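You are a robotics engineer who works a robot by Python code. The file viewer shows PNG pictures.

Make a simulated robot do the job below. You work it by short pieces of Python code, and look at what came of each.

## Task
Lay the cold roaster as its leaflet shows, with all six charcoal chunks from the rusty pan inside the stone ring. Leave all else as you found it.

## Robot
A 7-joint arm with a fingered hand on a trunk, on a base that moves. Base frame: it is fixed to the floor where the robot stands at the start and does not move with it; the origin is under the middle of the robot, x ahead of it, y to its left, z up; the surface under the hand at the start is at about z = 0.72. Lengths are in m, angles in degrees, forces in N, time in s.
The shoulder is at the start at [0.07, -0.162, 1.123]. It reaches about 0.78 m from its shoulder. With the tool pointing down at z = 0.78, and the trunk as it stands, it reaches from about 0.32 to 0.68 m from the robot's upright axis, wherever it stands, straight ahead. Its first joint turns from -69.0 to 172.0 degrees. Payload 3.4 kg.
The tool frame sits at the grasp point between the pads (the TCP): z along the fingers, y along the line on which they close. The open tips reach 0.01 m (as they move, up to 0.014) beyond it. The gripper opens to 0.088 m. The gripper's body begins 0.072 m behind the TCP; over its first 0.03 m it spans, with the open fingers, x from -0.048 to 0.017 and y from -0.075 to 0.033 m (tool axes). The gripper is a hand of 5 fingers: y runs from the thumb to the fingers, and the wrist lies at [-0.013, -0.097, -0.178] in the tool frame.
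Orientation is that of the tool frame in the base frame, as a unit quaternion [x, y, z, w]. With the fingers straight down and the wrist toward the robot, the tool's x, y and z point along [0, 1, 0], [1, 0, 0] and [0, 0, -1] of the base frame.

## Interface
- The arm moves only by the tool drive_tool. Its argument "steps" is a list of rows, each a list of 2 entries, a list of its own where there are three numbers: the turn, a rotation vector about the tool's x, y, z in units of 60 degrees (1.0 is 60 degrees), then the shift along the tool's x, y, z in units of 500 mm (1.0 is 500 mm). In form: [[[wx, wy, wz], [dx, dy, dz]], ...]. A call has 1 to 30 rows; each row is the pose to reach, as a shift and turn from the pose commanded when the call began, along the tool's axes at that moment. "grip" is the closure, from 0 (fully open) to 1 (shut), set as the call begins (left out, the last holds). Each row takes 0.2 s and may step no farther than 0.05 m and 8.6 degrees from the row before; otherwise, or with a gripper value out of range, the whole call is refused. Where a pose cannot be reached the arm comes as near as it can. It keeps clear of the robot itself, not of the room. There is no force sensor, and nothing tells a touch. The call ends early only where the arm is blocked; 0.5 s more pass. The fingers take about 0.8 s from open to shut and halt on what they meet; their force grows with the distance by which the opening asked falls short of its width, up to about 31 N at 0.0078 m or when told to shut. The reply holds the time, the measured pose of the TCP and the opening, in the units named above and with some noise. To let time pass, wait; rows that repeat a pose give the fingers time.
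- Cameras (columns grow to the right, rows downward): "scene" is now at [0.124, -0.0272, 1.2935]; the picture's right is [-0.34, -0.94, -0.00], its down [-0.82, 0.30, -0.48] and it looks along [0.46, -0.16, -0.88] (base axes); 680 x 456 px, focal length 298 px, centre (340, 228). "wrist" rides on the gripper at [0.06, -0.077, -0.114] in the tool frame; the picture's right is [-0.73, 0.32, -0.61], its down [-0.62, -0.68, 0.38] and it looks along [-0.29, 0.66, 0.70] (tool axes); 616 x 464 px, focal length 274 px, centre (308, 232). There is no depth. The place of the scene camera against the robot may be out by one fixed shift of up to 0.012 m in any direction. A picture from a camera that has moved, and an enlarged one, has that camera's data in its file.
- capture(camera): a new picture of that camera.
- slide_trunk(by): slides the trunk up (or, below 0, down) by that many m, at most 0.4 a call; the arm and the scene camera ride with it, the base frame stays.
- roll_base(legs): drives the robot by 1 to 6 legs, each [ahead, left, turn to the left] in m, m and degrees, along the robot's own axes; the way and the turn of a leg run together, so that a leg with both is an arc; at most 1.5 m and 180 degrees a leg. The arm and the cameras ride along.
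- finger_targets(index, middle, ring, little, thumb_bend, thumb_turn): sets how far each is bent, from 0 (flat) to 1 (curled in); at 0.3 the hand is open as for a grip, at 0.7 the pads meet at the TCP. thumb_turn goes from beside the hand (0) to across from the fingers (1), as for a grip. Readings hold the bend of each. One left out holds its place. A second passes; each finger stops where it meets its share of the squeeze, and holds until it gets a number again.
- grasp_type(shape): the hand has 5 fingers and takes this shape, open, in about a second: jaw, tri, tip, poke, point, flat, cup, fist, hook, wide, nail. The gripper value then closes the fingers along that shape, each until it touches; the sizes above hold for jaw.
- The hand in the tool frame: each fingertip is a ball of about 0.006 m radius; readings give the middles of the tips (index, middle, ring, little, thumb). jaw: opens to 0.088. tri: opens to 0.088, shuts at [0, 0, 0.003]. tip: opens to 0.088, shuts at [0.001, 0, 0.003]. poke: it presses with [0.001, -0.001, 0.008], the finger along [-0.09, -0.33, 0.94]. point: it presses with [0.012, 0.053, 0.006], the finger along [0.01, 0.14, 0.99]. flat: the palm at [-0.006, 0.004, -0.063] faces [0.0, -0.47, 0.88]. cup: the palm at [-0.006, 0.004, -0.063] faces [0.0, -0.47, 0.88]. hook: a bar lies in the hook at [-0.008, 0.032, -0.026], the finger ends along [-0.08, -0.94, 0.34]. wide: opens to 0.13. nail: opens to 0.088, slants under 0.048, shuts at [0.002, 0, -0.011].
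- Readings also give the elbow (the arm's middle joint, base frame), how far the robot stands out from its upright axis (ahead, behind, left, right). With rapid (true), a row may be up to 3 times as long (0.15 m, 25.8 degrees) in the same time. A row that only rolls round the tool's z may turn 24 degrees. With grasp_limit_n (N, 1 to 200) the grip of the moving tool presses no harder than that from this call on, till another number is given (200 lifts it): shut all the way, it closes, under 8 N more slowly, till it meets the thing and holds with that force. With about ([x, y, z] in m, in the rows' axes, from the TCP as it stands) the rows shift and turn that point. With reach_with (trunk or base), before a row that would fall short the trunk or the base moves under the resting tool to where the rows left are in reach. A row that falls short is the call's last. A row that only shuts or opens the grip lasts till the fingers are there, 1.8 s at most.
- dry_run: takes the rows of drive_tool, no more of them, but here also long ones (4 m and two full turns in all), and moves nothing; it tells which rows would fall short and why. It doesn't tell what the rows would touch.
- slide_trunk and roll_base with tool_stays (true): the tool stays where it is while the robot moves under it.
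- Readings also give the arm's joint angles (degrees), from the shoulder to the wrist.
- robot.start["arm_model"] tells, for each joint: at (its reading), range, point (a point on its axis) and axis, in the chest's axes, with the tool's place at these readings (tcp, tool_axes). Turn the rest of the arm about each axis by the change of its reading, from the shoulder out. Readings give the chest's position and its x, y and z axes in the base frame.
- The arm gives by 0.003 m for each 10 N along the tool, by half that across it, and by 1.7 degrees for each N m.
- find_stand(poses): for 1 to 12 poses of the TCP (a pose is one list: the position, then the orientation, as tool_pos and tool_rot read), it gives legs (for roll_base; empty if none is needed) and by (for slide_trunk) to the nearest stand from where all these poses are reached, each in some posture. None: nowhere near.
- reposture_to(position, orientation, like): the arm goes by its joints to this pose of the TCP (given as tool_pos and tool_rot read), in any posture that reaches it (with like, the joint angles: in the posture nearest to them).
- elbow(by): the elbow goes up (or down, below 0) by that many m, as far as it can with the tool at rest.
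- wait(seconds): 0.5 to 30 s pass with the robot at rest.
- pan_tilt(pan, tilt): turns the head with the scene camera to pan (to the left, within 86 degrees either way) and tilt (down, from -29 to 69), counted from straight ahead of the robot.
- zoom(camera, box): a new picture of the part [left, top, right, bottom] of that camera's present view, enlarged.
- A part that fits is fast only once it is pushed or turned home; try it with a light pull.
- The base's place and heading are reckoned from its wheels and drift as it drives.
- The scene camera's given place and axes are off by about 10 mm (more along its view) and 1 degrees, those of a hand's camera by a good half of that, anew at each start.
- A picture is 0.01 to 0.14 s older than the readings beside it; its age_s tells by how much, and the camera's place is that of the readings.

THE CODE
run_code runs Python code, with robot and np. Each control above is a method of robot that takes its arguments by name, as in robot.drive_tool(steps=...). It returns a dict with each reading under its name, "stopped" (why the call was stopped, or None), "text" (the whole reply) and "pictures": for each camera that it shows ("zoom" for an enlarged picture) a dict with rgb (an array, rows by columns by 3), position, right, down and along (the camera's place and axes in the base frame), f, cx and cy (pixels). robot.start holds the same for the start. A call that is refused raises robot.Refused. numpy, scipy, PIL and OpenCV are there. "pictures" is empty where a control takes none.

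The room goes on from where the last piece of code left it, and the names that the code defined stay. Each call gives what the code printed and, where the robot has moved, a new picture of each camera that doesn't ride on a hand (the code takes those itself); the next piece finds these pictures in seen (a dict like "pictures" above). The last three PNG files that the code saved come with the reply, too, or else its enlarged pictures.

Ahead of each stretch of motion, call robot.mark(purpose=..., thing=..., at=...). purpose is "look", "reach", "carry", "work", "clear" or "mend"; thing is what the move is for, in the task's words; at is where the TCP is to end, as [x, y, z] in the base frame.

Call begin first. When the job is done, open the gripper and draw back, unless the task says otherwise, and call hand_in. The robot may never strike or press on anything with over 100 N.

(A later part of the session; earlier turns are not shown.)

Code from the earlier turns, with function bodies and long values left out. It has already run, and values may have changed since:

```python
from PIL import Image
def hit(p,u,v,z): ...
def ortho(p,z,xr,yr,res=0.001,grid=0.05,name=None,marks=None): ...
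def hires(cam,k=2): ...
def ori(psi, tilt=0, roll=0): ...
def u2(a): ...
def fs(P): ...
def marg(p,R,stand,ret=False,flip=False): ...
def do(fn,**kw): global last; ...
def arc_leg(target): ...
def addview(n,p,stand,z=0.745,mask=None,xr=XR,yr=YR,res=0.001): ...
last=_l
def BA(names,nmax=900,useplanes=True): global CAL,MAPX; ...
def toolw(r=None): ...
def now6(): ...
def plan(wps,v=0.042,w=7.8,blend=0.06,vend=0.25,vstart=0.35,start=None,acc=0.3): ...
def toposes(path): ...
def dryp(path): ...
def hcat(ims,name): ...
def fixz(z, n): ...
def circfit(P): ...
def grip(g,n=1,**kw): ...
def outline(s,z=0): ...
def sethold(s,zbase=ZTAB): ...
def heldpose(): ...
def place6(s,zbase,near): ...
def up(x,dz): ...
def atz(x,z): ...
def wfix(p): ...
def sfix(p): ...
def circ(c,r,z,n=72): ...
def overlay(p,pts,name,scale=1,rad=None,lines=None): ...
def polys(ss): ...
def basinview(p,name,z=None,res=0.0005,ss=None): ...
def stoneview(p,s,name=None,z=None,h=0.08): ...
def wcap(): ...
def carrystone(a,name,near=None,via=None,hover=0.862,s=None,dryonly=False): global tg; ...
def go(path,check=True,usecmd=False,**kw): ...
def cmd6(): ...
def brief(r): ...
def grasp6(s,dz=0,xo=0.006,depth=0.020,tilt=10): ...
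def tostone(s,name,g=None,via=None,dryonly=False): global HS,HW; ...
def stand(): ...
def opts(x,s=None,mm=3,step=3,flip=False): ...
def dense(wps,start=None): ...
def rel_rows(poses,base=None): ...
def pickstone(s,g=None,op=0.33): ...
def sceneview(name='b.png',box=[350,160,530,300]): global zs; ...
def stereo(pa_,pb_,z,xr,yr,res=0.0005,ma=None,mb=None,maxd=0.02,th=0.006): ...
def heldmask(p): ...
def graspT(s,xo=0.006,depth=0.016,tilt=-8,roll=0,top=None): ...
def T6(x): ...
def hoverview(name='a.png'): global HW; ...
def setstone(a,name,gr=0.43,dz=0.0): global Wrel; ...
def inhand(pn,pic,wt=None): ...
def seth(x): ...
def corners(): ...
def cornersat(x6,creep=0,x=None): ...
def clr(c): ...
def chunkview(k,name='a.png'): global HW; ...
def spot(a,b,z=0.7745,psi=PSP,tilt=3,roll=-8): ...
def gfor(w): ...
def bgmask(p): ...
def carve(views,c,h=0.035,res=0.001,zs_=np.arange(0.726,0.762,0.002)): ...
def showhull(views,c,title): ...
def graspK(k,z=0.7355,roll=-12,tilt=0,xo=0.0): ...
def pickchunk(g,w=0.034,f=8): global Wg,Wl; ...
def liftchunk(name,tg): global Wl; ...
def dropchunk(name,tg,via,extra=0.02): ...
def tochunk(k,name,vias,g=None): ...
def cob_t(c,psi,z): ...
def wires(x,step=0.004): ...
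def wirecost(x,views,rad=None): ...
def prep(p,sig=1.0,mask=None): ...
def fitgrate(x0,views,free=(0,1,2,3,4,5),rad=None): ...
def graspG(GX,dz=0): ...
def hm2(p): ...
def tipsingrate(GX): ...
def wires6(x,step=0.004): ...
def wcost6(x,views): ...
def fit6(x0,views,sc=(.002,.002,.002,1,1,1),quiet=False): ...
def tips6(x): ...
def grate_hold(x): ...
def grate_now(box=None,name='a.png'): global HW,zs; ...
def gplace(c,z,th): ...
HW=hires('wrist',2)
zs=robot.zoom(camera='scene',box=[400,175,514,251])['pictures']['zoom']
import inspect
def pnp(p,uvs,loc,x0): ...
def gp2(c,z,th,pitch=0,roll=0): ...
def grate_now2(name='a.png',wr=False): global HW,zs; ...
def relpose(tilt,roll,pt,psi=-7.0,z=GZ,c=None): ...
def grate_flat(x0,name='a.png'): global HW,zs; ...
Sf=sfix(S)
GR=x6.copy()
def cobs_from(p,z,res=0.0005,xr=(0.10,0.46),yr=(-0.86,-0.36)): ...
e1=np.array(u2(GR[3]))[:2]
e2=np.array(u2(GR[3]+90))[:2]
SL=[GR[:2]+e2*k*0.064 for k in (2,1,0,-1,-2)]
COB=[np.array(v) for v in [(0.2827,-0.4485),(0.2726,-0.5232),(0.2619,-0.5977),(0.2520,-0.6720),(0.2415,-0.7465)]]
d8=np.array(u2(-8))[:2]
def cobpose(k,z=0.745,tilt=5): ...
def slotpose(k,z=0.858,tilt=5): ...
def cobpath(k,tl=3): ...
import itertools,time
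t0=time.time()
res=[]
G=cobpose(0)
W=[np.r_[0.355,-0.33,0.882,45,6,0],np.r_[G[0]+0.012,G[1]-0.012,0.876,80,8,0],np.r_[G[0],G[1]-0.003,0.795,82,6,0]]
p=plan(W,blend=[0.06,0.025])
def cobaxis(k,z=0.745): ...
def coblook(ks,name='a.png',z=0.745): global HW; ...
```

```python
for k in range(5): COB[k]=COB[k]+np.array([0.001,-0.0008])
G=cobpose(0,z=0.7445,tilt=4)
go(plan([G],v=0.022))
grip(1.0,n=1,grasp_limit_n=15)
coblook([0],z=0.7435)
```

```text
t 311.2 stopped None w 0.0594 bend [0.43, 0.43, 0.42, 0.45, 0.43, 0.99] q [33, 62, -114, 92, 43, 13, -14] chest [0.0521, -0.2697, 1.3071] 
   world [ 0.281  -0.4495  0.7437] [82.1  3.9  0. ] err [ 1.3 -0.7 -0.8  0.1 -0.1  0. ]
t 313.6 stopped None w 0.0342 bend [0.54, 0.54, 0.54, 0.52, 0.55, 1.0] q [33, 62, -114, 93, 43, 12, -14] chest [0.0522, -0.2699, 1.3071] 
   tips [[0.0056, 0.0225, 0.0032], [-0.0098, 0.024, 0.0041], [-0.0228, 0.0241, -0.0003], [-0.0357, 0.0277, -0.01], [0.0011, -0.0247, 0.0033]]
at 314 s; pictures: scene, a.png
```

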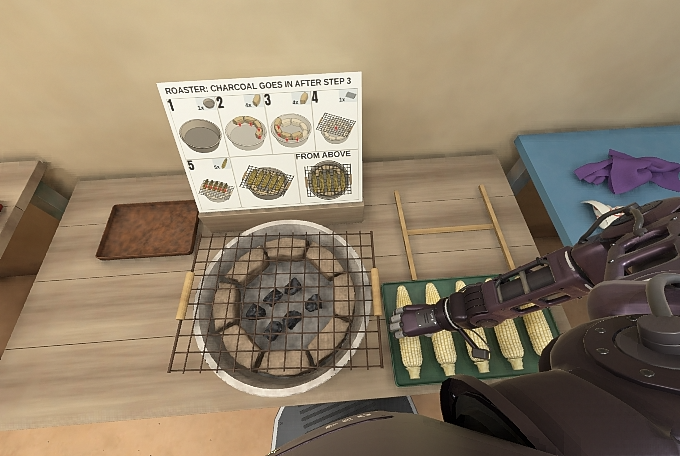

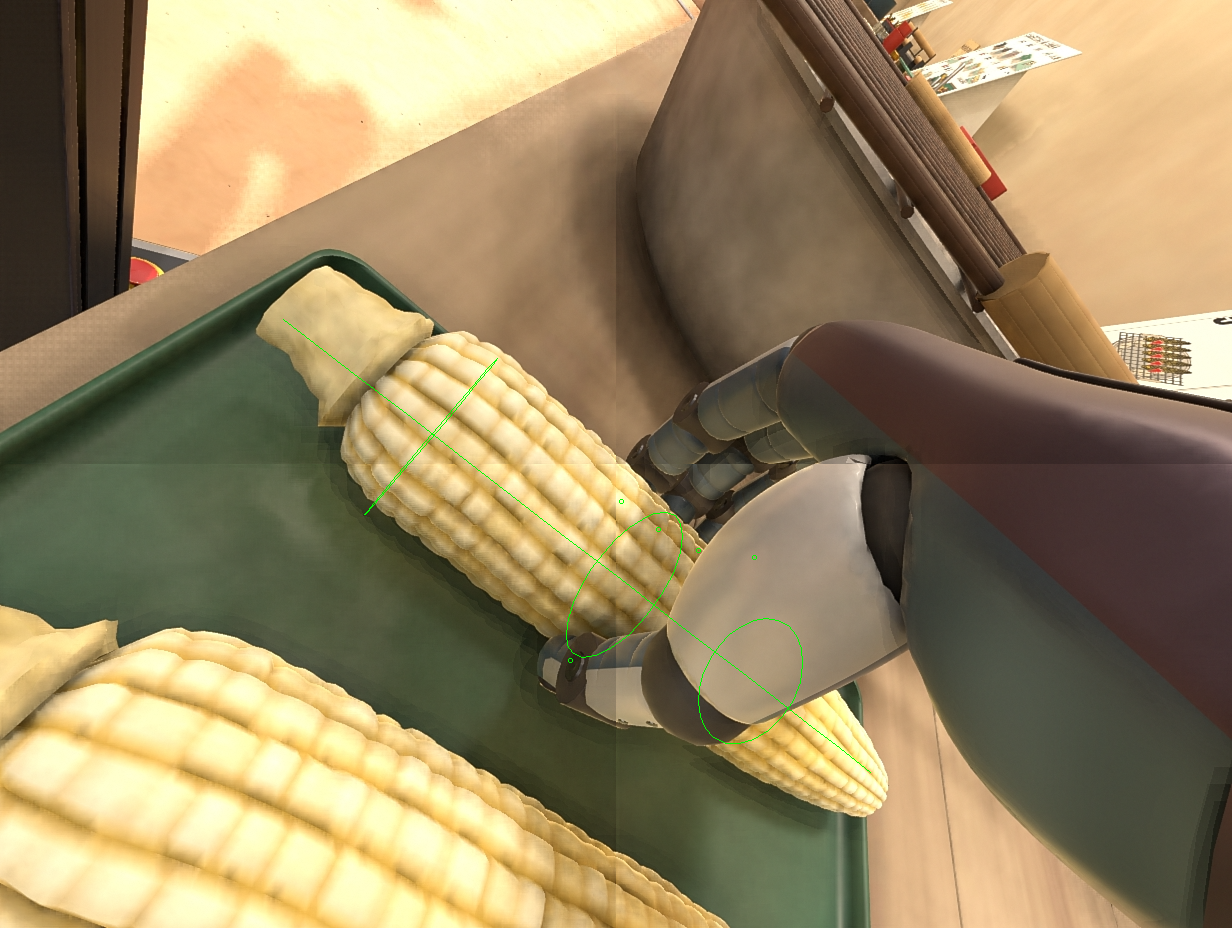

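```python
HW0=HW
P=slotpose(0,0.858,4)
robot.mark(purpose='carry',thing='first cob',at=[float(v) for v in P[:3]])
W=[np.r_[G[0]+0.008,G[1]-0.006,0.868,82,5,0],np.r_[0.315,-0.40,0.897,81,5,0],np.r_[P[0]-0.01,P[1]-0.03,0.895,P[3:]],np.r_[P[:2],0.878,P[3:]]]
p=plan(W,v=0.036,blend=[0.025,0.04,0.03],vstart=0.2);print(len(p));print(p[:9,:3].round(3))
go(p);print(last['fingertips'])
def heldcob(name='a.png',pt=(-0.004,0,0.0),box=(130,190,450,405)):
    global HW,zs
    HW=hires('wrist',2);wf=wfix(HW);p,R=toolw();zs=robot.zoom(camera='scene',box=list(box))['pictures']['zoom']
    L=[p+R.apply(np.array(pt)+np.array([[-s,0,0] for s in np.linspace(-0.098,0.11,14)]))]
    for s,r in ((-0.06,0.023),(0,0.022),(0.05,0.019),(0.10,0.011)):
        a=np.linspace(0,2*np.pi,25);L.append(p+R.apply(np.array(pt)+np.c_[-s+0*a,r*np.cos(a),r*np.sin(a)]))
    Lw,Tw,_,_=wires6(GR,0.016)
    hcat([overlay(wf,[],None,0.7,lines=L+Tw[::11]),overlay(sfix(zs),[],None,1.4,lines=L+Lw[::9]+Tw[::11])],name)
heldcob()
```

```text
19
[[ 0.282 -0.45   0.757]
 [ 0.283 -0.451  0.778]
 [ 0.284 -0.452  0.809]
 [ 0.286 -0.454  0.843]
 [ 0.294 -0.443  0.873]
 [ 0.307 -0.415  0.888]
 [ 0.319 -0.384  0.896]
 [ 0.329 -0.351  0.897]
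 [ 0.339 -0.319  0.896]]
t 318.4 stopped None w 0.0335 bend [0.55, 0.54, 0.54, 0.58, 0.55, 1.0] q [56, 13, -100, 91, 38, -37, 26] chest [0.0515, -0.2679, 1.3063] 
   world [ 0.4155 -0.0585  0.8783] [78.8  4.2 -0.3] err [-1.6  0.5  0.3 -0.1  0.2 -0.3]
[[0.0056, 0.0225, 0.0032], [-0.0101, 0.0238, 0.0025], [-0.0228, 0.0241, -0.0003], [-0.0347, 0.0218, -0.0101], [-0.0001, -0.0246, 0.003]]
at 318 s; pictures: scene, a.png
```

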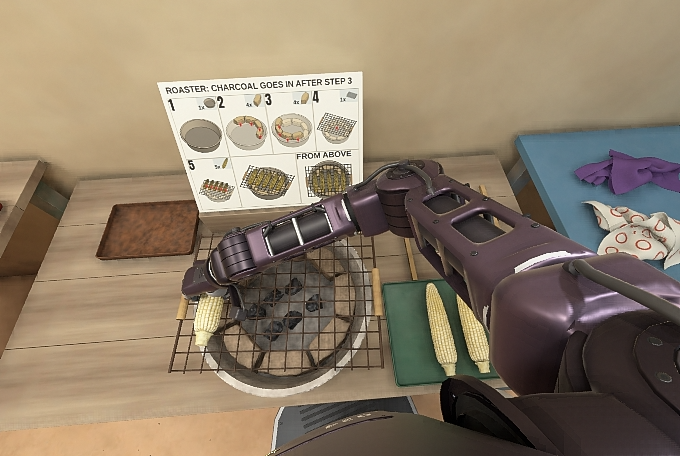

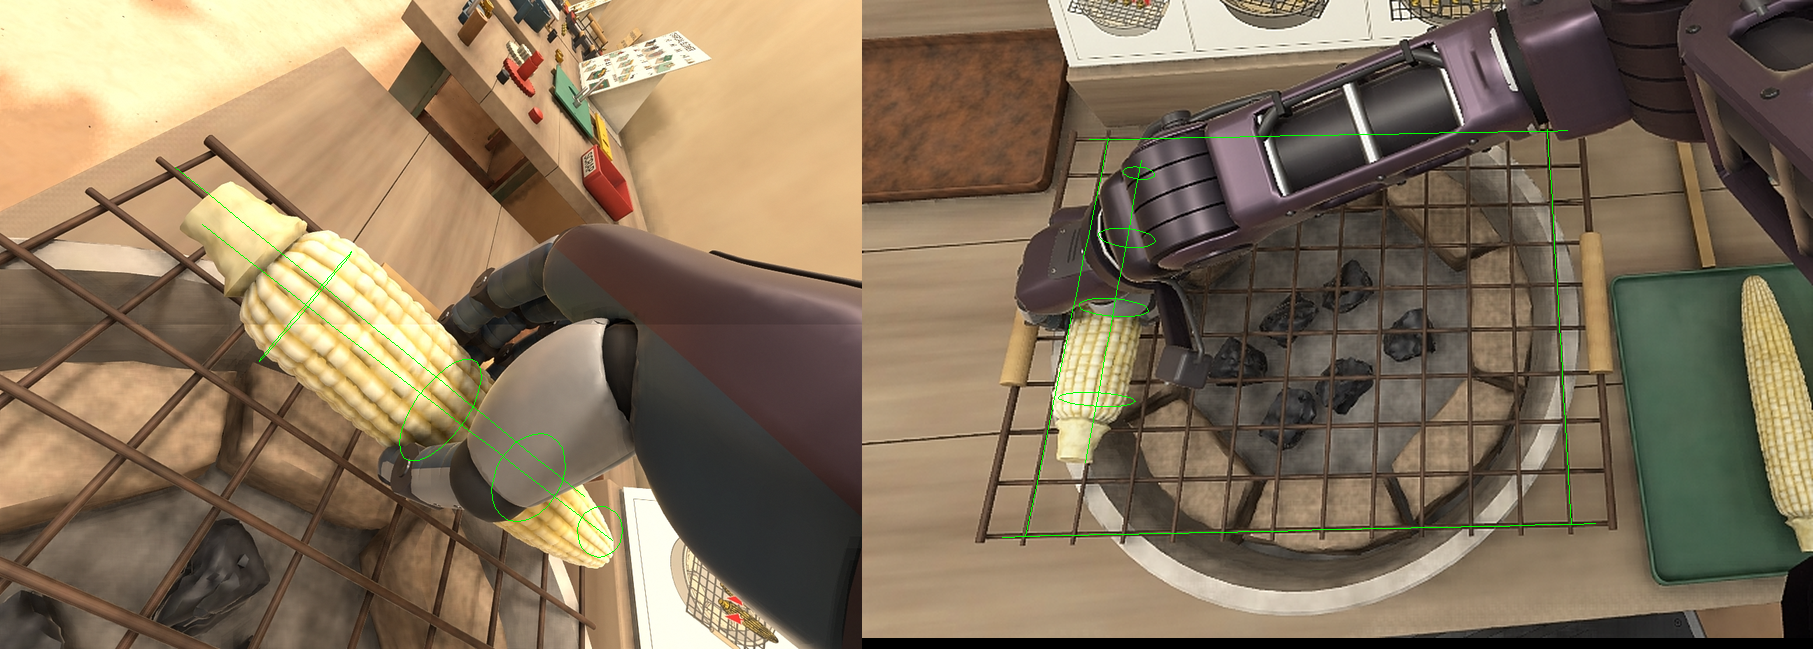

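```python
def ray(p,uv):
    d=p['along']+p['right']*(uv[0]-p['cx'])/p['f']+p['down']*(uv[1]-p['cy'])/p['f'];return np.array(p['position']),d/np.linalg.norm(d)
def tri2(obs):
    A=np.zeros((3,3));b=np.zeros(3)
    for p,uv in obs:
        o,d=ray(p,uv);M=np.eye(3)-np.outer(d,d);A+=M;b+=M@o
    return np.linalg.solve(A,b)
p,R=toolw()
for a,b in [((205,204),(1075,459)),((262,258),(1083,423))]:
    X=tri2([(wfix(HW),np.array(a)/0.7),(sfix(zs),(np.array(b)-[862,0])/1.4)]);print(X.round(4),(R.inv().apply(X-p)*1e3).round(1))
o,d=ray(wfix(HW),np.array([603,553])/0.7);o=R.inv().apply(o-p);d=R.inv().apply(d);print('tip',((o+d*(-0.112-o[0])/d[0])*1e3).round(1))
im=[Image.fromarray(h['rgb']).crop((200,200,950,860)) for h in (HW0,HW)];hcat(im,'a.png')
```

```text
[ 0.3234 -0.0389  0.8872] [94.2  1.9 -9.3]
[ 0.344  -0.0426  0.884 ] [73.2  2.1 -5.9]
tip [-112.    -6.1    3.1]
at 318 s; pictures: a.png
```

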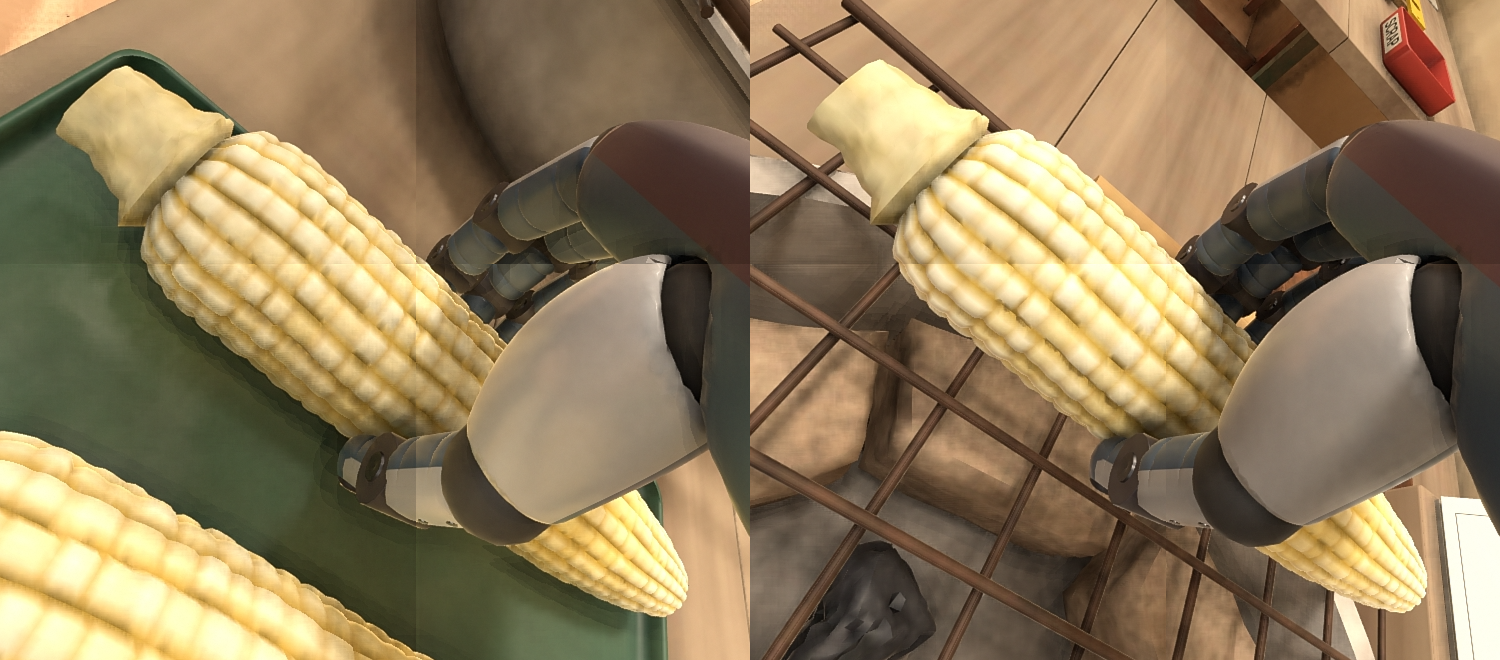

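```python
def ray(p,u,v):
    d=p['along']+p['right']*(u-p['cx'])/p['f']+p['down']*(v-p['cy'])/p['f'];return d/np.linalg.norm(d)
print(np.array(hit(Sf,824,540,0.733)).round(3))
P=slotpose(0,0.8548,4);P[3]+=1.5;P[:2]+=0.001*e2
go(plan([P],v=0.012));print(last['fingertips'])
robot.mark(purpose='clear',thing='first cob',at=[float(P[0]),float(P[1]),0.90])
grip(0.38,n=2)
heldcob()
```

```text
[ 0.427 -0.51   0.733]
t 319.7 stopped None w 0.0334 bend [0.55, 0.54, 0.54, 0.58, 0.55, 1.0] q [55, 11, -102, 85, 41, -32, 22] chest [0.0515, -0.2677, 1.3063] 
   world [ 0.4188 -0.0576  0.8535] [80.5  3.7 -0. ] err [ 1.5  0.4 -1.3  0.2 -0.3 -0. ]
[[0.0056, 0.0225, 0.0032], [-0.0101, 0.0238, 0.0025], [-0.0228, 0.0241, -0.0003], [-0.0351, 0.0214, -0.0098], [-0.0001, -0.0246, 0.003]]
t 320.9 stopped None w 0.0566 bend [0.45, 0.45, 0.45, 0.45, 0.44, 0.99] q [56, 11, -102, 86, 41, -32, 22] chest [0.0512, -0.2681, 1.3063] 
   tips [[0.004, 0.0336, 0.003], [-0.0088, 0.0338, 0.0033], [-0.0231, 0.0329, 0.0005], [-0.0362, 0.0367, -0.0109], [0.0, -0.0353, 0.0028]]
at 321 s; pictures: scene, a.png
```

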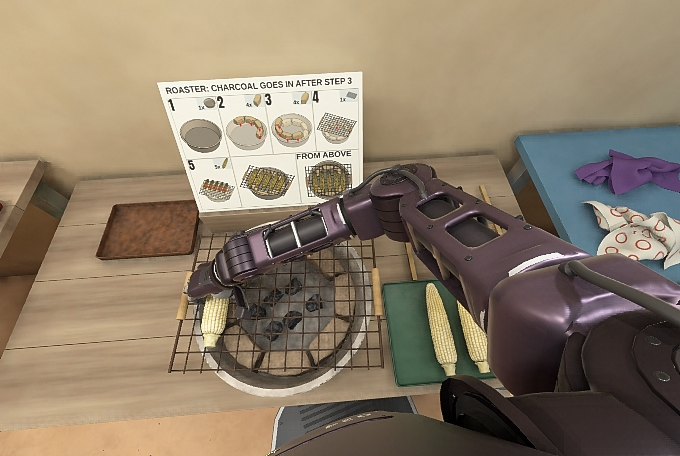

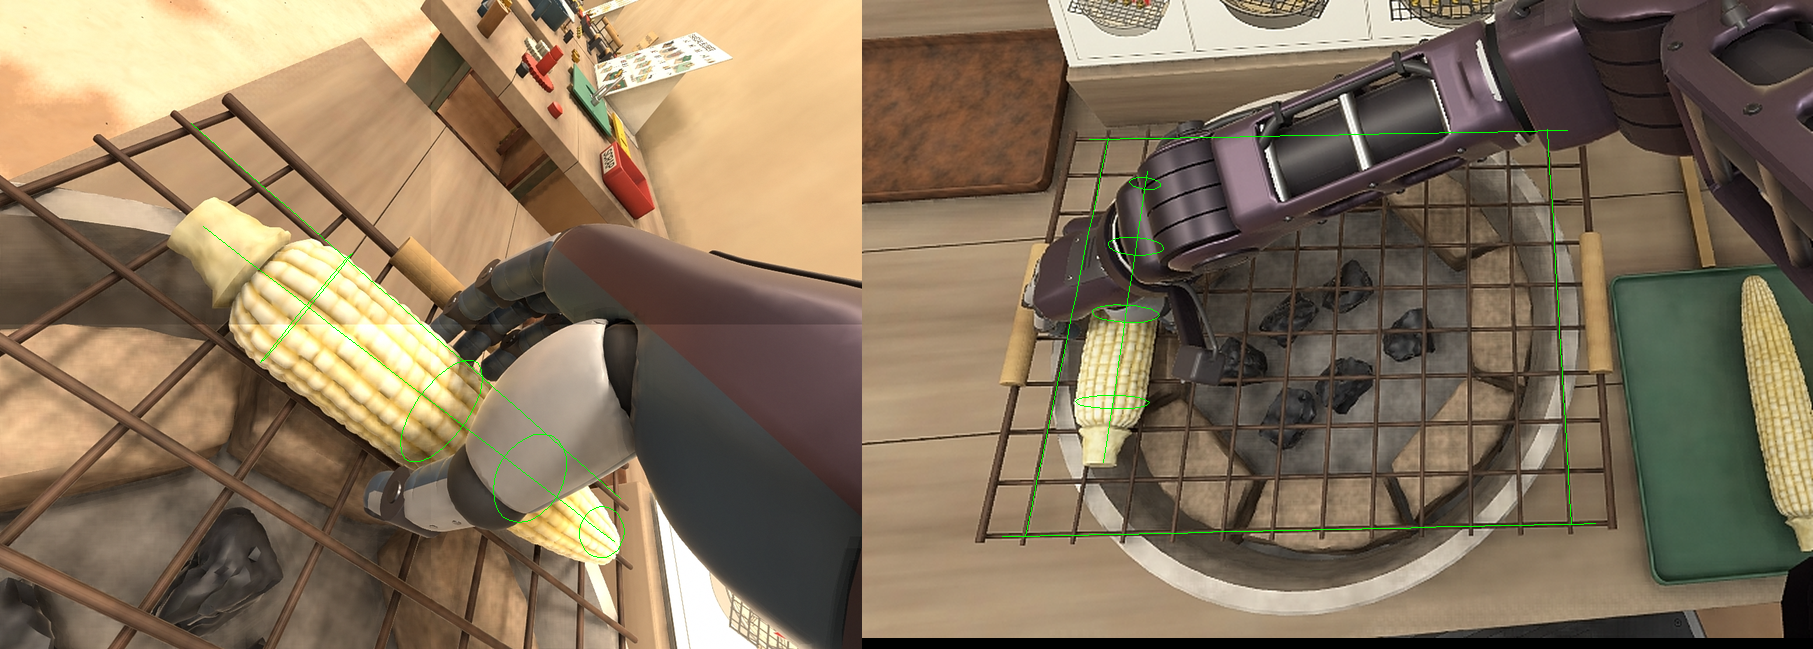

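```python
NM=['first cob','second cob','third cob','fourth cob','fifth cob']
def fetch(k,tilt=3,run=True,**kw):
    n=now6();G=cobpose(k,z=0.7447,tilt=tilt)
    W=[np.r_[n[:2],0.906,n[3:]],np.r_[0.335,-0.465,0.882,81,3,0],np.r_[G[:2],0.815 if k<3 else 0.805,G[3:]],G]
    p=plan(W,blend=[0.018,0.04,0.028],vstart=0.25,vend=0.2);print(len(p))
    if not run: print(p[:,:3].round(3));print(dryp(p));return p
    robot.mark(purpose='reach',thing=NM[k],at=[float(v) for v in G[:3]])
    go(p,grip=0.36,**kw)
    grip(1.0,n=1,grasp_limit_n=15)
    coblook([k],z=0.7435)
p=fetch(1,run=False)
```

```text
19
[[ 0.418 -0.058  0.871]
 [ 0.418 -0.06   0.898]
 [ 0.411 -0.094  0.904]
 [ 0.403 -0.133  0.902]
 [ 0.395 -0.173  0.899]
 [ 0.387 -0.212  0.897]
 [ 0.379 -0.251  0.895]
 [ 0.371 -0.29   0.892]
 [ 0.363 -0.329  0.89 ]
 [ 0.355 -0.369  0.888]
 [ 0.347 -0.408  0.885]
 [ 0.337 -0.446  0.881]
 [ 0.319 -0.478  0.866]
 [ 0.296 -0.499  0.842]
 [ 0.278 -0.516  0.82 ]
 [ 0.27  -0.523  0.795]
 [ 0.27  -0.523  0.772]
 [ 0.27  -0.523  0.756]
 [ 0.27  -0.523  0.745]]
every row is in reach
at 321 s; pictures: scene
```

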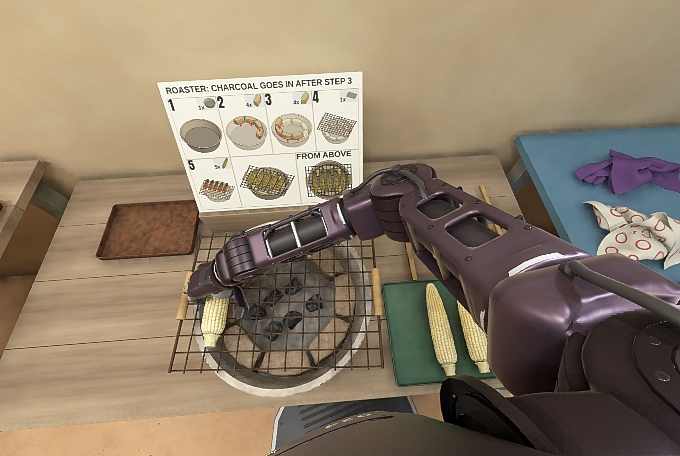

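```python
fetch(1)
```

```text
19
t 326.4 stopped None w 0.0572 bend [0.44, 0.45, 0.45, 0.44, 0.44, 0.99] q [-3, 67, -67, 85, 155, -24, -139] chest [0.0512, -0.2691, 1.3056] 
   world [ 0.2683 -0.5234  0.7441] [82.   3.1  0.3] err [-1.3  0.  -0.6 -0.   0.1  0.3]
t 327.7 stopped None w 0.0365 bend [0.54, 0.54, 0.54, 0.47, 0.52, 1.0] q [-3, 67, -67, 85, 155, -24, -139] chest [0.0513, -0.2693, 1.3056] 
   tips [[0.0045, 0.0237, 0.0031], [-0.009, 0.0239, 0.0023], [-0.0226, 0.0239, 0.0002], [-0.0357, 0.0322, -0.0101], [0.0001, -0.0265, 0.0019]]
at 328 s; pictures: scene, a.png
```

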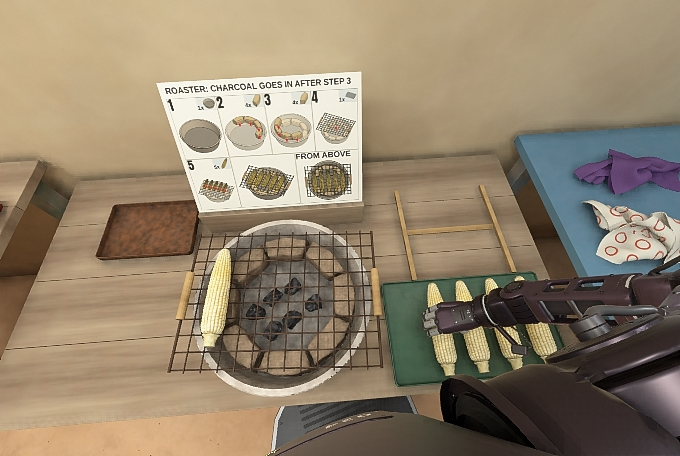

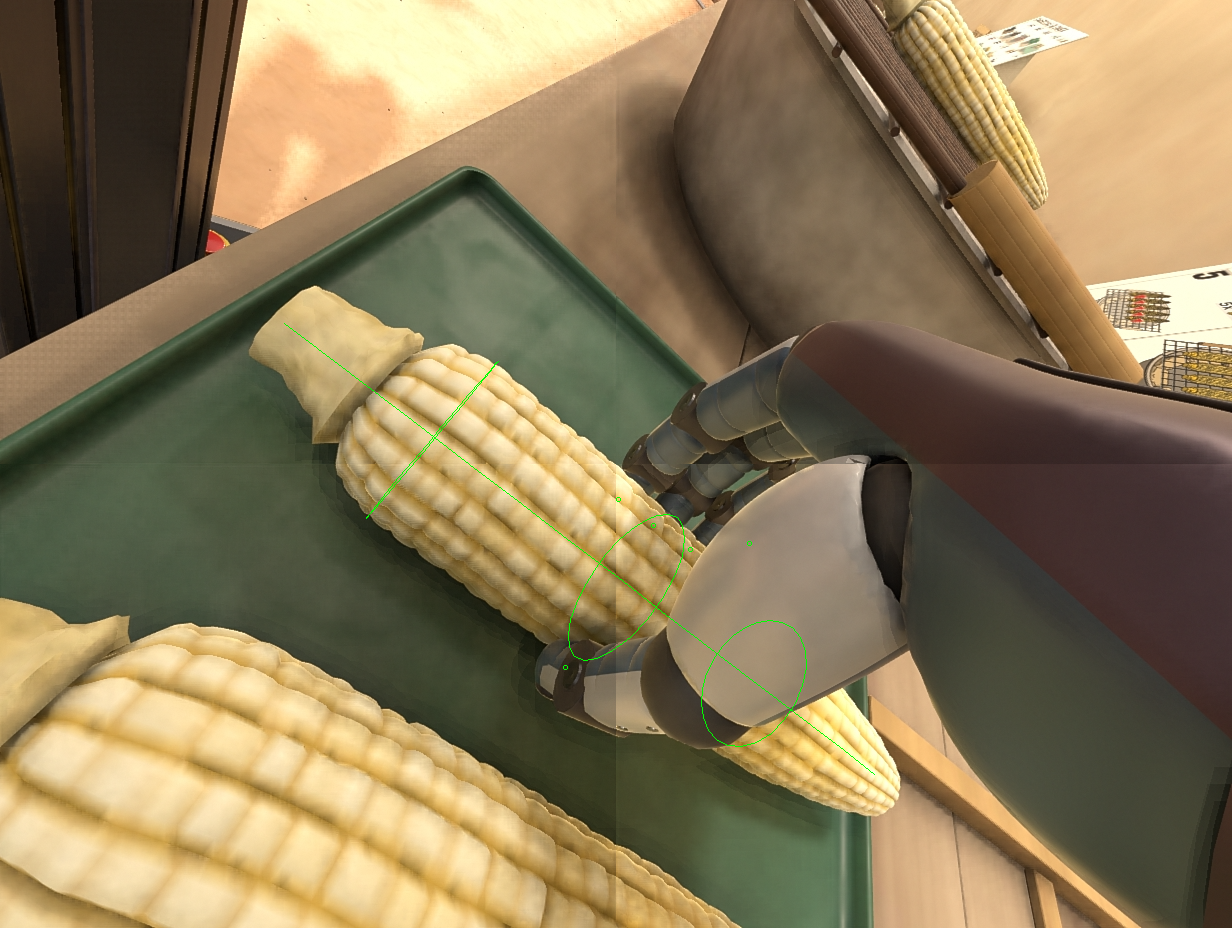

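```python
S=hires('scene',2);Sf=sfix(S)
def ongrate(name='a.png'):
    mk=[[SL[k]-0.104*e1,SL[k]+0.104*e1] for k in range(5)]
    ortho(Sf,0.856,(0.20,0.60),(-0.44,0.06),res=0.0005,name=name,marks=mk,grid=0)
    for q in cobs_from(Sf,0.856,xr=(0.24,0.56),yr=(-0.38,0.0)):
        if q['L']>0.15: m=(q['tip']+q['end'])/2-GR[:2];print('mid along,lat',round(m@e1,4),round(m@e2,4),'h',round(q['h']-GR[3],1),'L',round(q['L'],3))
ongrate()
def carry(k,run=True,zend=0.878,**kw):
    n=now6();P=slotpose(k,zend,5);P[3]+=1.0
    W=[np.r_[n[0]+0.004,n[1]+0.002,0.80,n[3:]],np.r_[0.325,-0.475,0.885,81,4,0],np.r_[P[0]-0.005,P[1]-0.015,0.897,P[3:]],P]
    p=plan(W,v=0.036,blend=[0.025,0.04,0.022],vstart=0.2);print(len(p))
    if not run: print(p[:,:3].round(3));print(dryp(p));return p
    robot.mark(purpose='carry',thing=NM[k],at=[float(P[0]),float(P[1]),0.855])
    go(p,**kw);print(last['fingertips'])
p=carry(1,run=False)
```

```text
mid along,lat 0.1469 -0.0337 h 89.8 L 0.273
18
[[ 0.269 -0.523  0.756]
 [ 0.271 -0.522  0.778]
 [ 0.279 -0.516  0.809]
 [ 0.295 -0.502  0.836]
 [ 0.312 -0.486  0.863]
 [ 0.326 -0.461  0.882]
 [ 0.336 -0.427  0.887]
 [ 0.343 -0.393  0.888]
 [ 0.351 -0.359  0.889]
 [ 0.358 -0.324  0.89 ]
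 [ 0.366 -0.29   0.892]
 [ 0.373 -0.256  0.893]
 [ 0.381 -0.221  0.894]
 [ 0.388 -0.19   0.895]
 [ 0.394 -0.164  0.896]
 [ 0.399 -0.143  0.894]
 [ 0.402 -0.129  0.886]
 [ 0.405 -0.122  0.878]]
every row is in reach
at 328 s; pictures: scene, a.png
```

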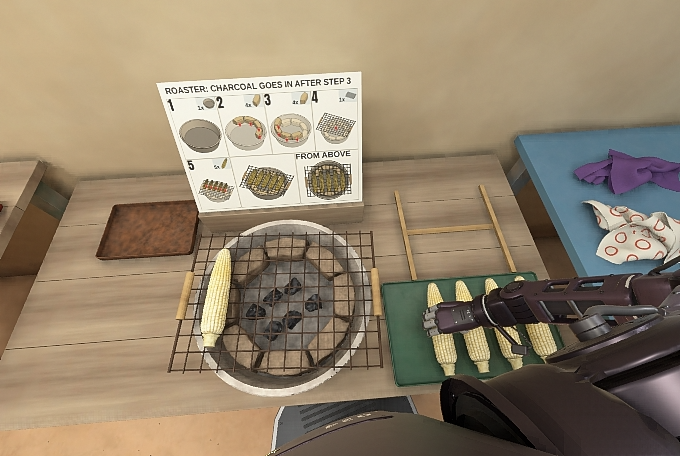

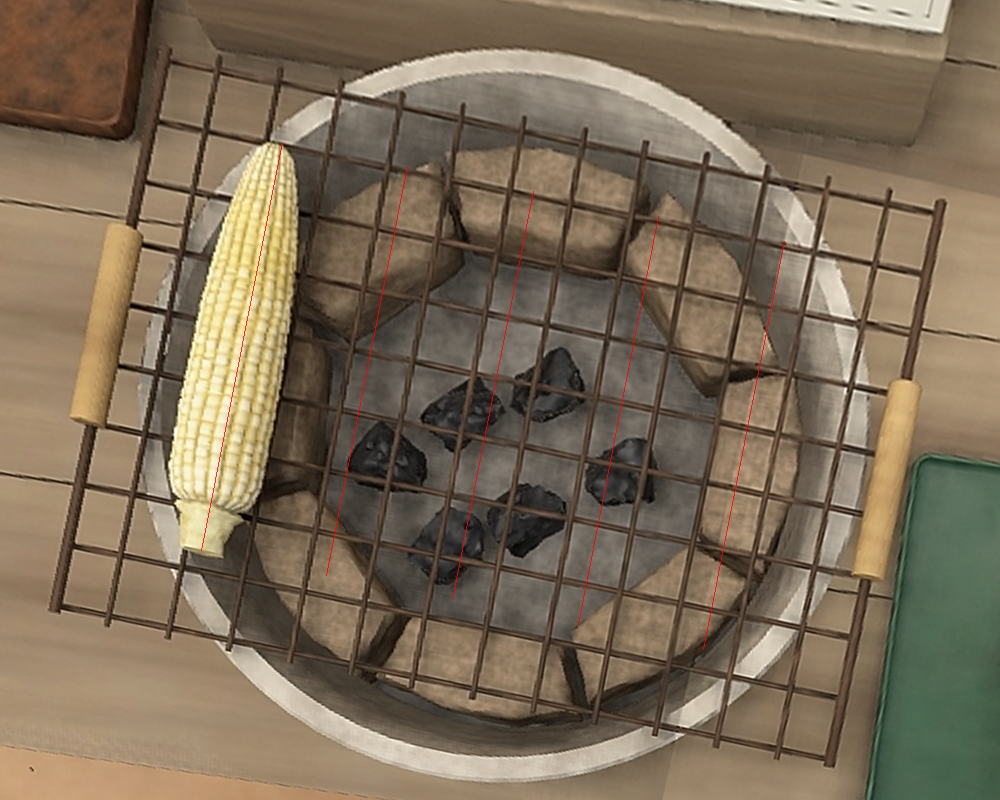

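```python
carry(1,zend=0.872);heldcob()
```

```text
18
t 332.2 stopped None w 0.0334 bend [0.55, 0.55, 0.55, 0.45, 0.55, 1.0] q [29, 22, -67, 102, 40, -51, -7] chest [0.0528, -0.2694, 1.3069] 
   world [ 0.4056 -0.122   0.8756] [80.   5.3 -0.2] err [ 0.9 -0.3  3.6  0.2  0.3 -0.2]
[[0.0057, 0.0226, 0.0031], [-0.009, 0.0234, 0.0028], [-0.0227, 0.0228, 0.0007], [-0.0364, 0.034, -0.0103], [0.0004, -0.0253, 0.002]]
at 332 s; pictures: scene, a.png
```

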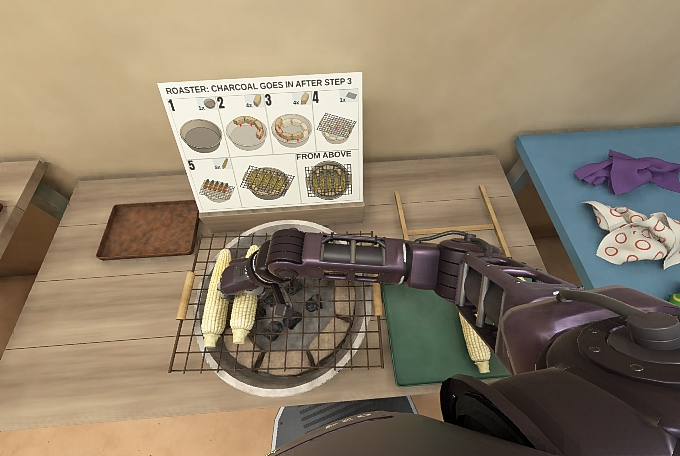

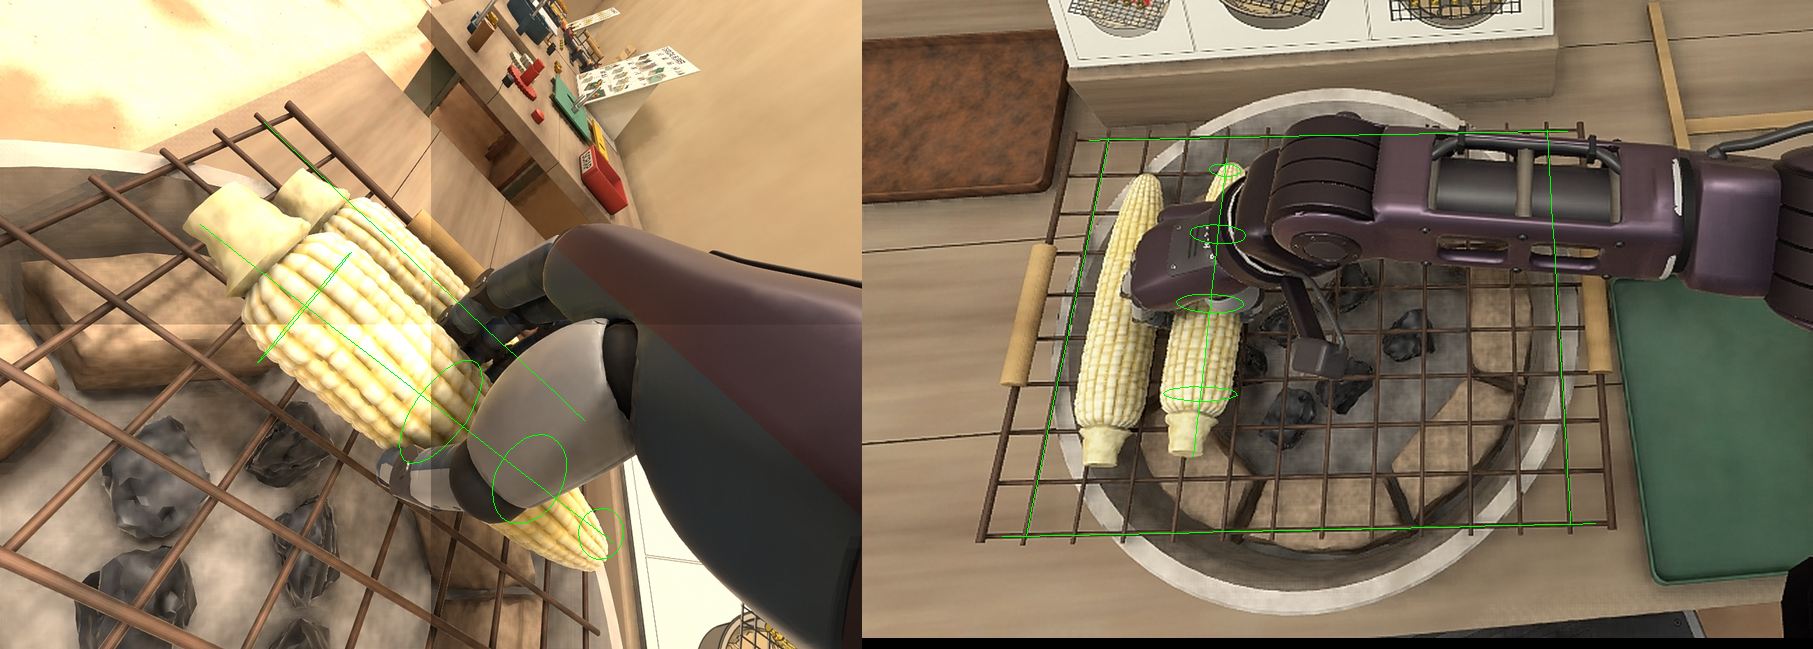

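```python
def put(k,g=0.42,z=0.855,dpsi=1.3,dy=0.0005):
    P=slotpose(k,z,5);P[3]+=dpsi;P[:2]+=dy*e2
    go(plan([P],v=0.012));print(last['fingertips'])
    robot.mark(purpose='clear',thing=NM[k],at=[float(P[0]),float(P[1]),0.905])
    grip(g,n=2)
    heldcob()
put(1)
p=fetch(2,run=False)
```

```text
t 333.6 stopped None w 0.0334 bend [0.55, 0.55, 0.55, 0.45, 0.55, 1.0] q [28, 21, -68, 98, 40, -48, -9] chest [0.0527, -0.2693, 1.3069] 
   world [ 0.4048 -0.121   0.8537] [80.1  5.  -0. ] err [-0.   0.2 -1.3  0.  -0.  -0. ]
[[0.0057, 0.0226, 0.0031], [-0.009, 0.0234, 0.0028], [-0.0227, 0.0228, 0.0007], [-0.0364, 0.034, -0.0103], [0.0004, -0.0253, 0.002]]
t 335.1 stopped None w 0.0523 bend [0.47, 0.47, 0.47, 0.47, 0.46, 0.99] q [28, 21, -68, 98, 40, -48, -9] chest [0.0524, -0.2697, 1.3069] 
   tips [[0.005, 0.0317, 0.0039], [-0.0089, 0.0315, 0.0028], [-0.0235, 0.0315, -0.0001], [-0.0356, 0.0319, -0.0098], [0.0, -0.0322, 0.0031]]
18
[[ 0.404 -0.121  0.871]
 [ 0.404 -0.124  0.899]
 [ 0.396 -0.162  0.903]
 [ 0.388 -0.203  0.9  ]
 [ 0.38  -0.244  0.897]
 [ 0.371 -0.285  0.895]
 [ 0.363 -0.326  0.892]
 [ 0.355 -0.367  0.889]
 [ 0.346 -0.408  0.886]
 [ 0.337 -0.449  0.882]
 [ 0.322 -0.486  0.871]
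 [ 0.304 -0.52   0.854]
 [ 0.285 -0.553  0.838]
 [ 0.268 -0.582  0.822]
 [ 0.26  -0.597  0.798]
 [ 0.259 -0.598  0.774]
 [ 0.259 -0.598  0.756]
 [ 0.259 -0.598  0.745]]
every row is in reach
at 335 s; pictures: scene, a.png
```

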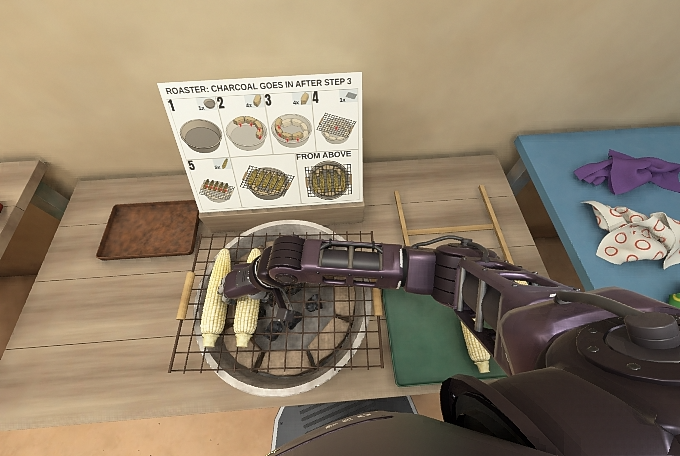

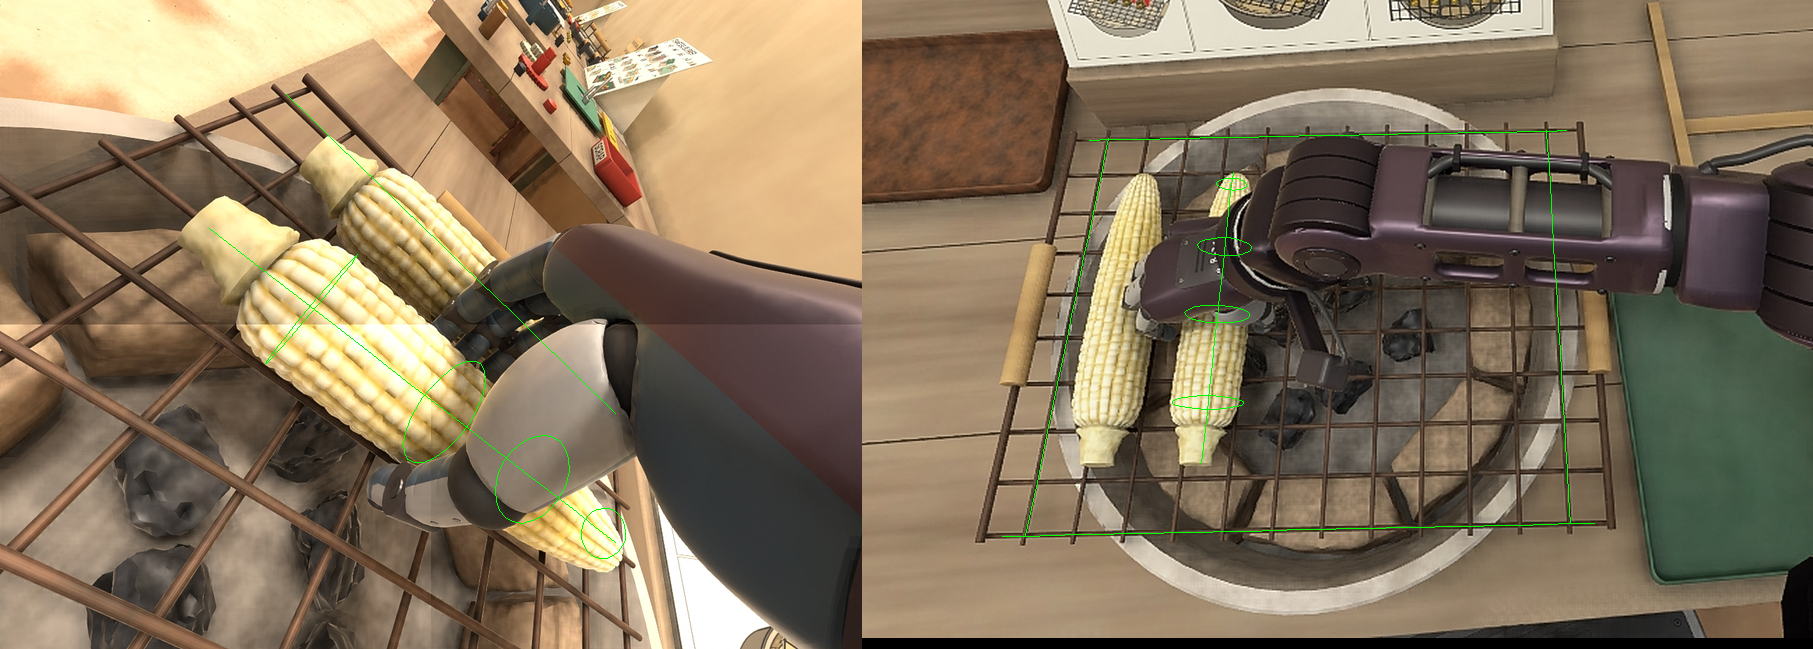

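```python
def fetch(k,tilt=3,run=True,**kw):
    n=now6();G=cobpose(k,z=0.7447,tilt=tilt)
    W=[np.r_[n[:2],0.906,n[3:]],np.r_[0.335,-0.465,0.882,81,3,0],np.r_[G[:2],0.815 if k<3 else 0.805,G[3:]],G]
    p=plan(W,blend=[0.018,0.04,0.028],vstart=0.2,vend=0.2);print(len(p))
    if not run: print(dryp(p));return p
    robot.mark(purpose='reach',thing=NM[k],at=[float(v) for v in G[:3]])
    go(p,**kw)
    grip(1.0,n=1,grasp_limit_n=15)
    coblook([k],z=0.7435)
fetch(2)
S=hires('scene',2);Sf=sfix(S);ongrate('b.png')
p=carry(2,run=False)
```

```text
19
t 339.6 stopped None w 0.0522 bend [0.47, 0.47, 0.47, 0.48, 0.46, 0.99] q [-23, 63, -36, 71, 142, -42, -138] chest [0.0504, -0.2705, 1.3065] 
   world [ 0.259  -0.5986  0.7437] [82.1  3.1  0.3] err [ 0.  -0.7 -1.   0.1  0.1  0.3]
t 341.7 stopped None w 0.0338 bend [0.54, 0.54, 0.54, 0.53, 0.55, 1.0] q [-23, 63, -36, 72, 142, -42, -138] chest [0.0504, -0.2708, 1.3064] 
   tips [[0.0052, 0.0232, 0.003], [-0.009, 0.0227, 0.0034], [-0.0235, 0.0233, 0.0], [-0.0359, 0.0258, -0.0099], [0.0016, -0.0244, 0.0019]]
mid along,lat -0.0051 0.066 h -0.7 L 0.215
mid along,lat 0.1469 -0.0337 h 89.8 L 0.273
18
[[ 0.26  -0.598  0.756]
 [ 0.261 -0.597  0.778]
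 [ 0.268 -0.586  0.806]
 [ 0.281 -0.561  0.825]
 [ 0.294 -0.535  0.843]
 [ 0.308 -0.509  0.862]
 [ 0.32  -0.481  0.877]
 [ 0.331 -0.449  0.886]
 [ 0.338 -0.415  0.888]
 [ 0.346 -0.382  0.889]
 [ 0.354 -0.348  0.891]
 [ 0.361 -0.314  0.892]
 [ 0.369 -0.281  0.893]
 [ 0.376 -0.251  0.895]
 [ 0.381 -0.225  0.896]
 [ 0.386 -0.205  0.894]
 [ 0.39  -0.192  0.886]
 [ 0.392 -0.185  0.878]]
every row is in reach
at 342 s; pictures: scene, a.png, b.png
```

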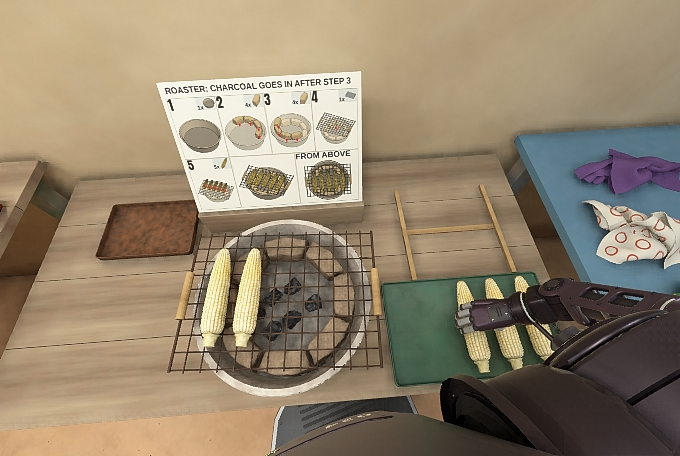

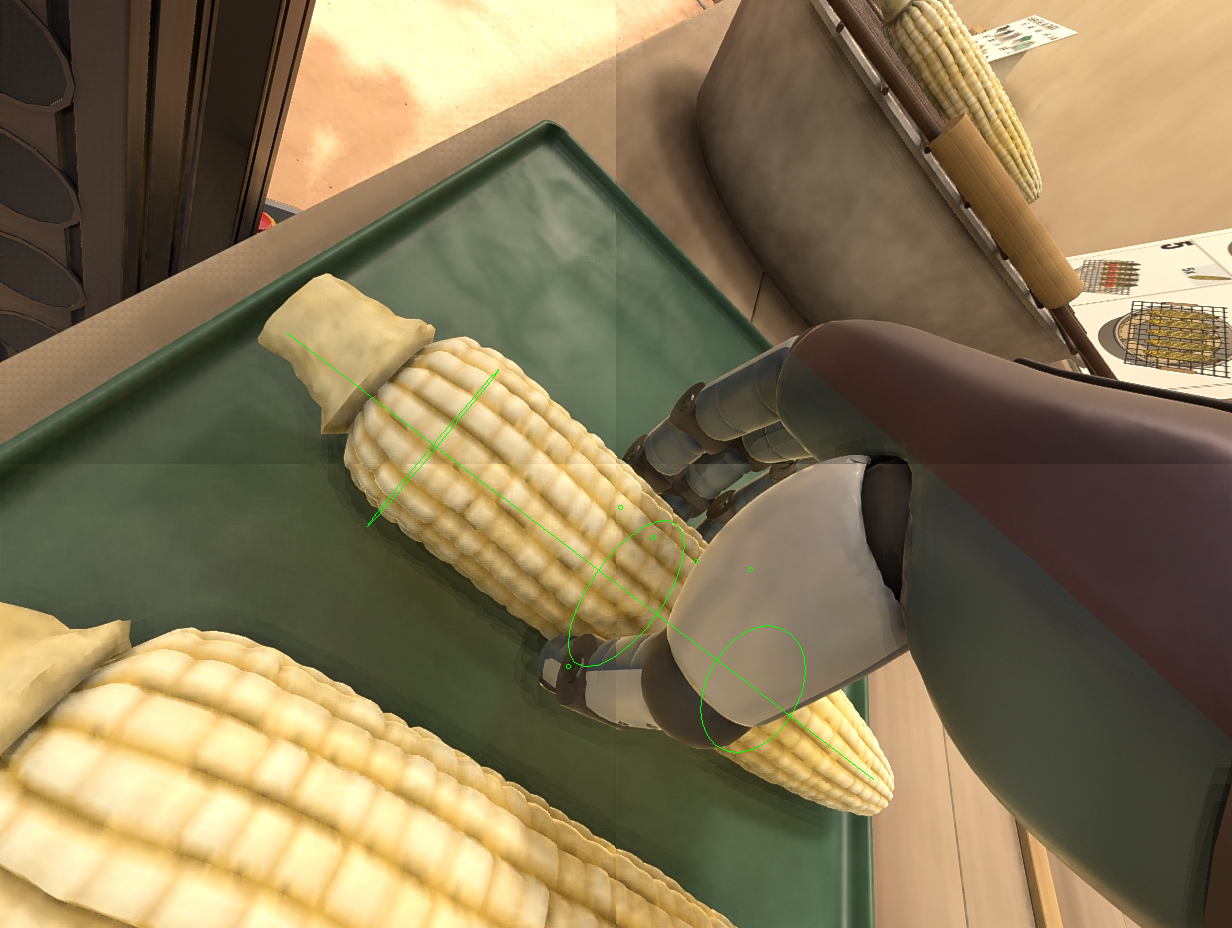

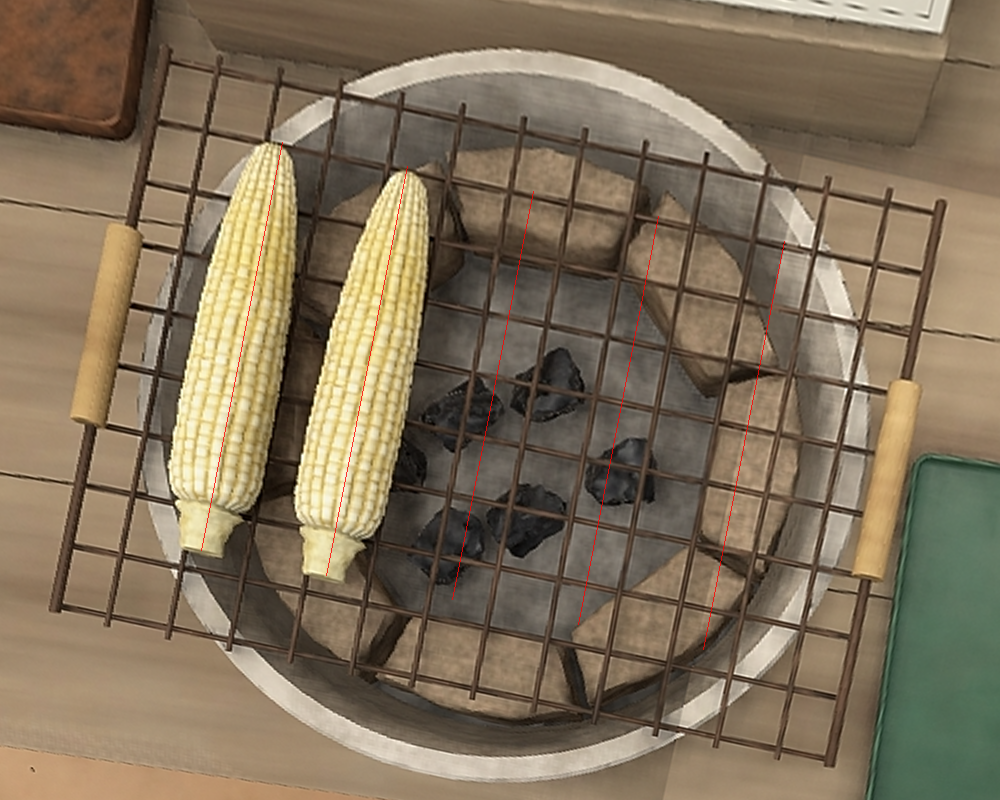

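```python
def carry2(k,run=True,dy=-0.0005,**kw):
    n=now6();P=slotpose(k,0.855,5);P[3]+=1.2;P[:2]+=dy*e2
    W=[np.r_[n[0]+0.004,n[1]+0.002,0.80,n[3:]],np.r_[0.33,-0.48,0.885,81,4,0],np.r_[P[:2]-0.002*e2,0.895,P[3:]],P]
    p=plan(W,v=0.036,blend=[0.025,0.04,0.022],vstart=0.2,vend=0.12,acc=0.22);print(len(p))
    if not run: print(p[:,:3].round(3));print(dryp(p));return p
    robot.mark(purpose='carry',thing=NM[k],at=[float(v) for v in P[:3]])
    go(p,**kw);print(last['fingertips']);heldcob()
def letgo(k,g=0.42):
    n=now6();robot.mark(purpose='clear',thing=NM[k],at=[float(n[0]),float(n[1]),0.905]);grip(g,n=2)
carry2(2)
```

```text
20
t 346.0 stopped None w 0.0322 bend [0.55, 0.55, 0.54, 0.6, 0.55, 1.0] q [14, 27, -52, 107, 43, -54, -23] chest [0.0509, -0.2688, 1.3051] 
   world [ 0.393  -0.1844  0.857 ] [79.9  4.7 -0.3] err [ 0.8  0.6  2.  -0.1 -0.3 -0.3]
[[0.0052, 0.0225, 0.0026], [-0.009, 0.0227, 0.0034], [-0.0217, 0.0233, 0.0002], [-0.036, 0.0184, -0.0101], [0.0012, -0.024, 0.0023]]
at 346 s; pictures: scene, a.png
```

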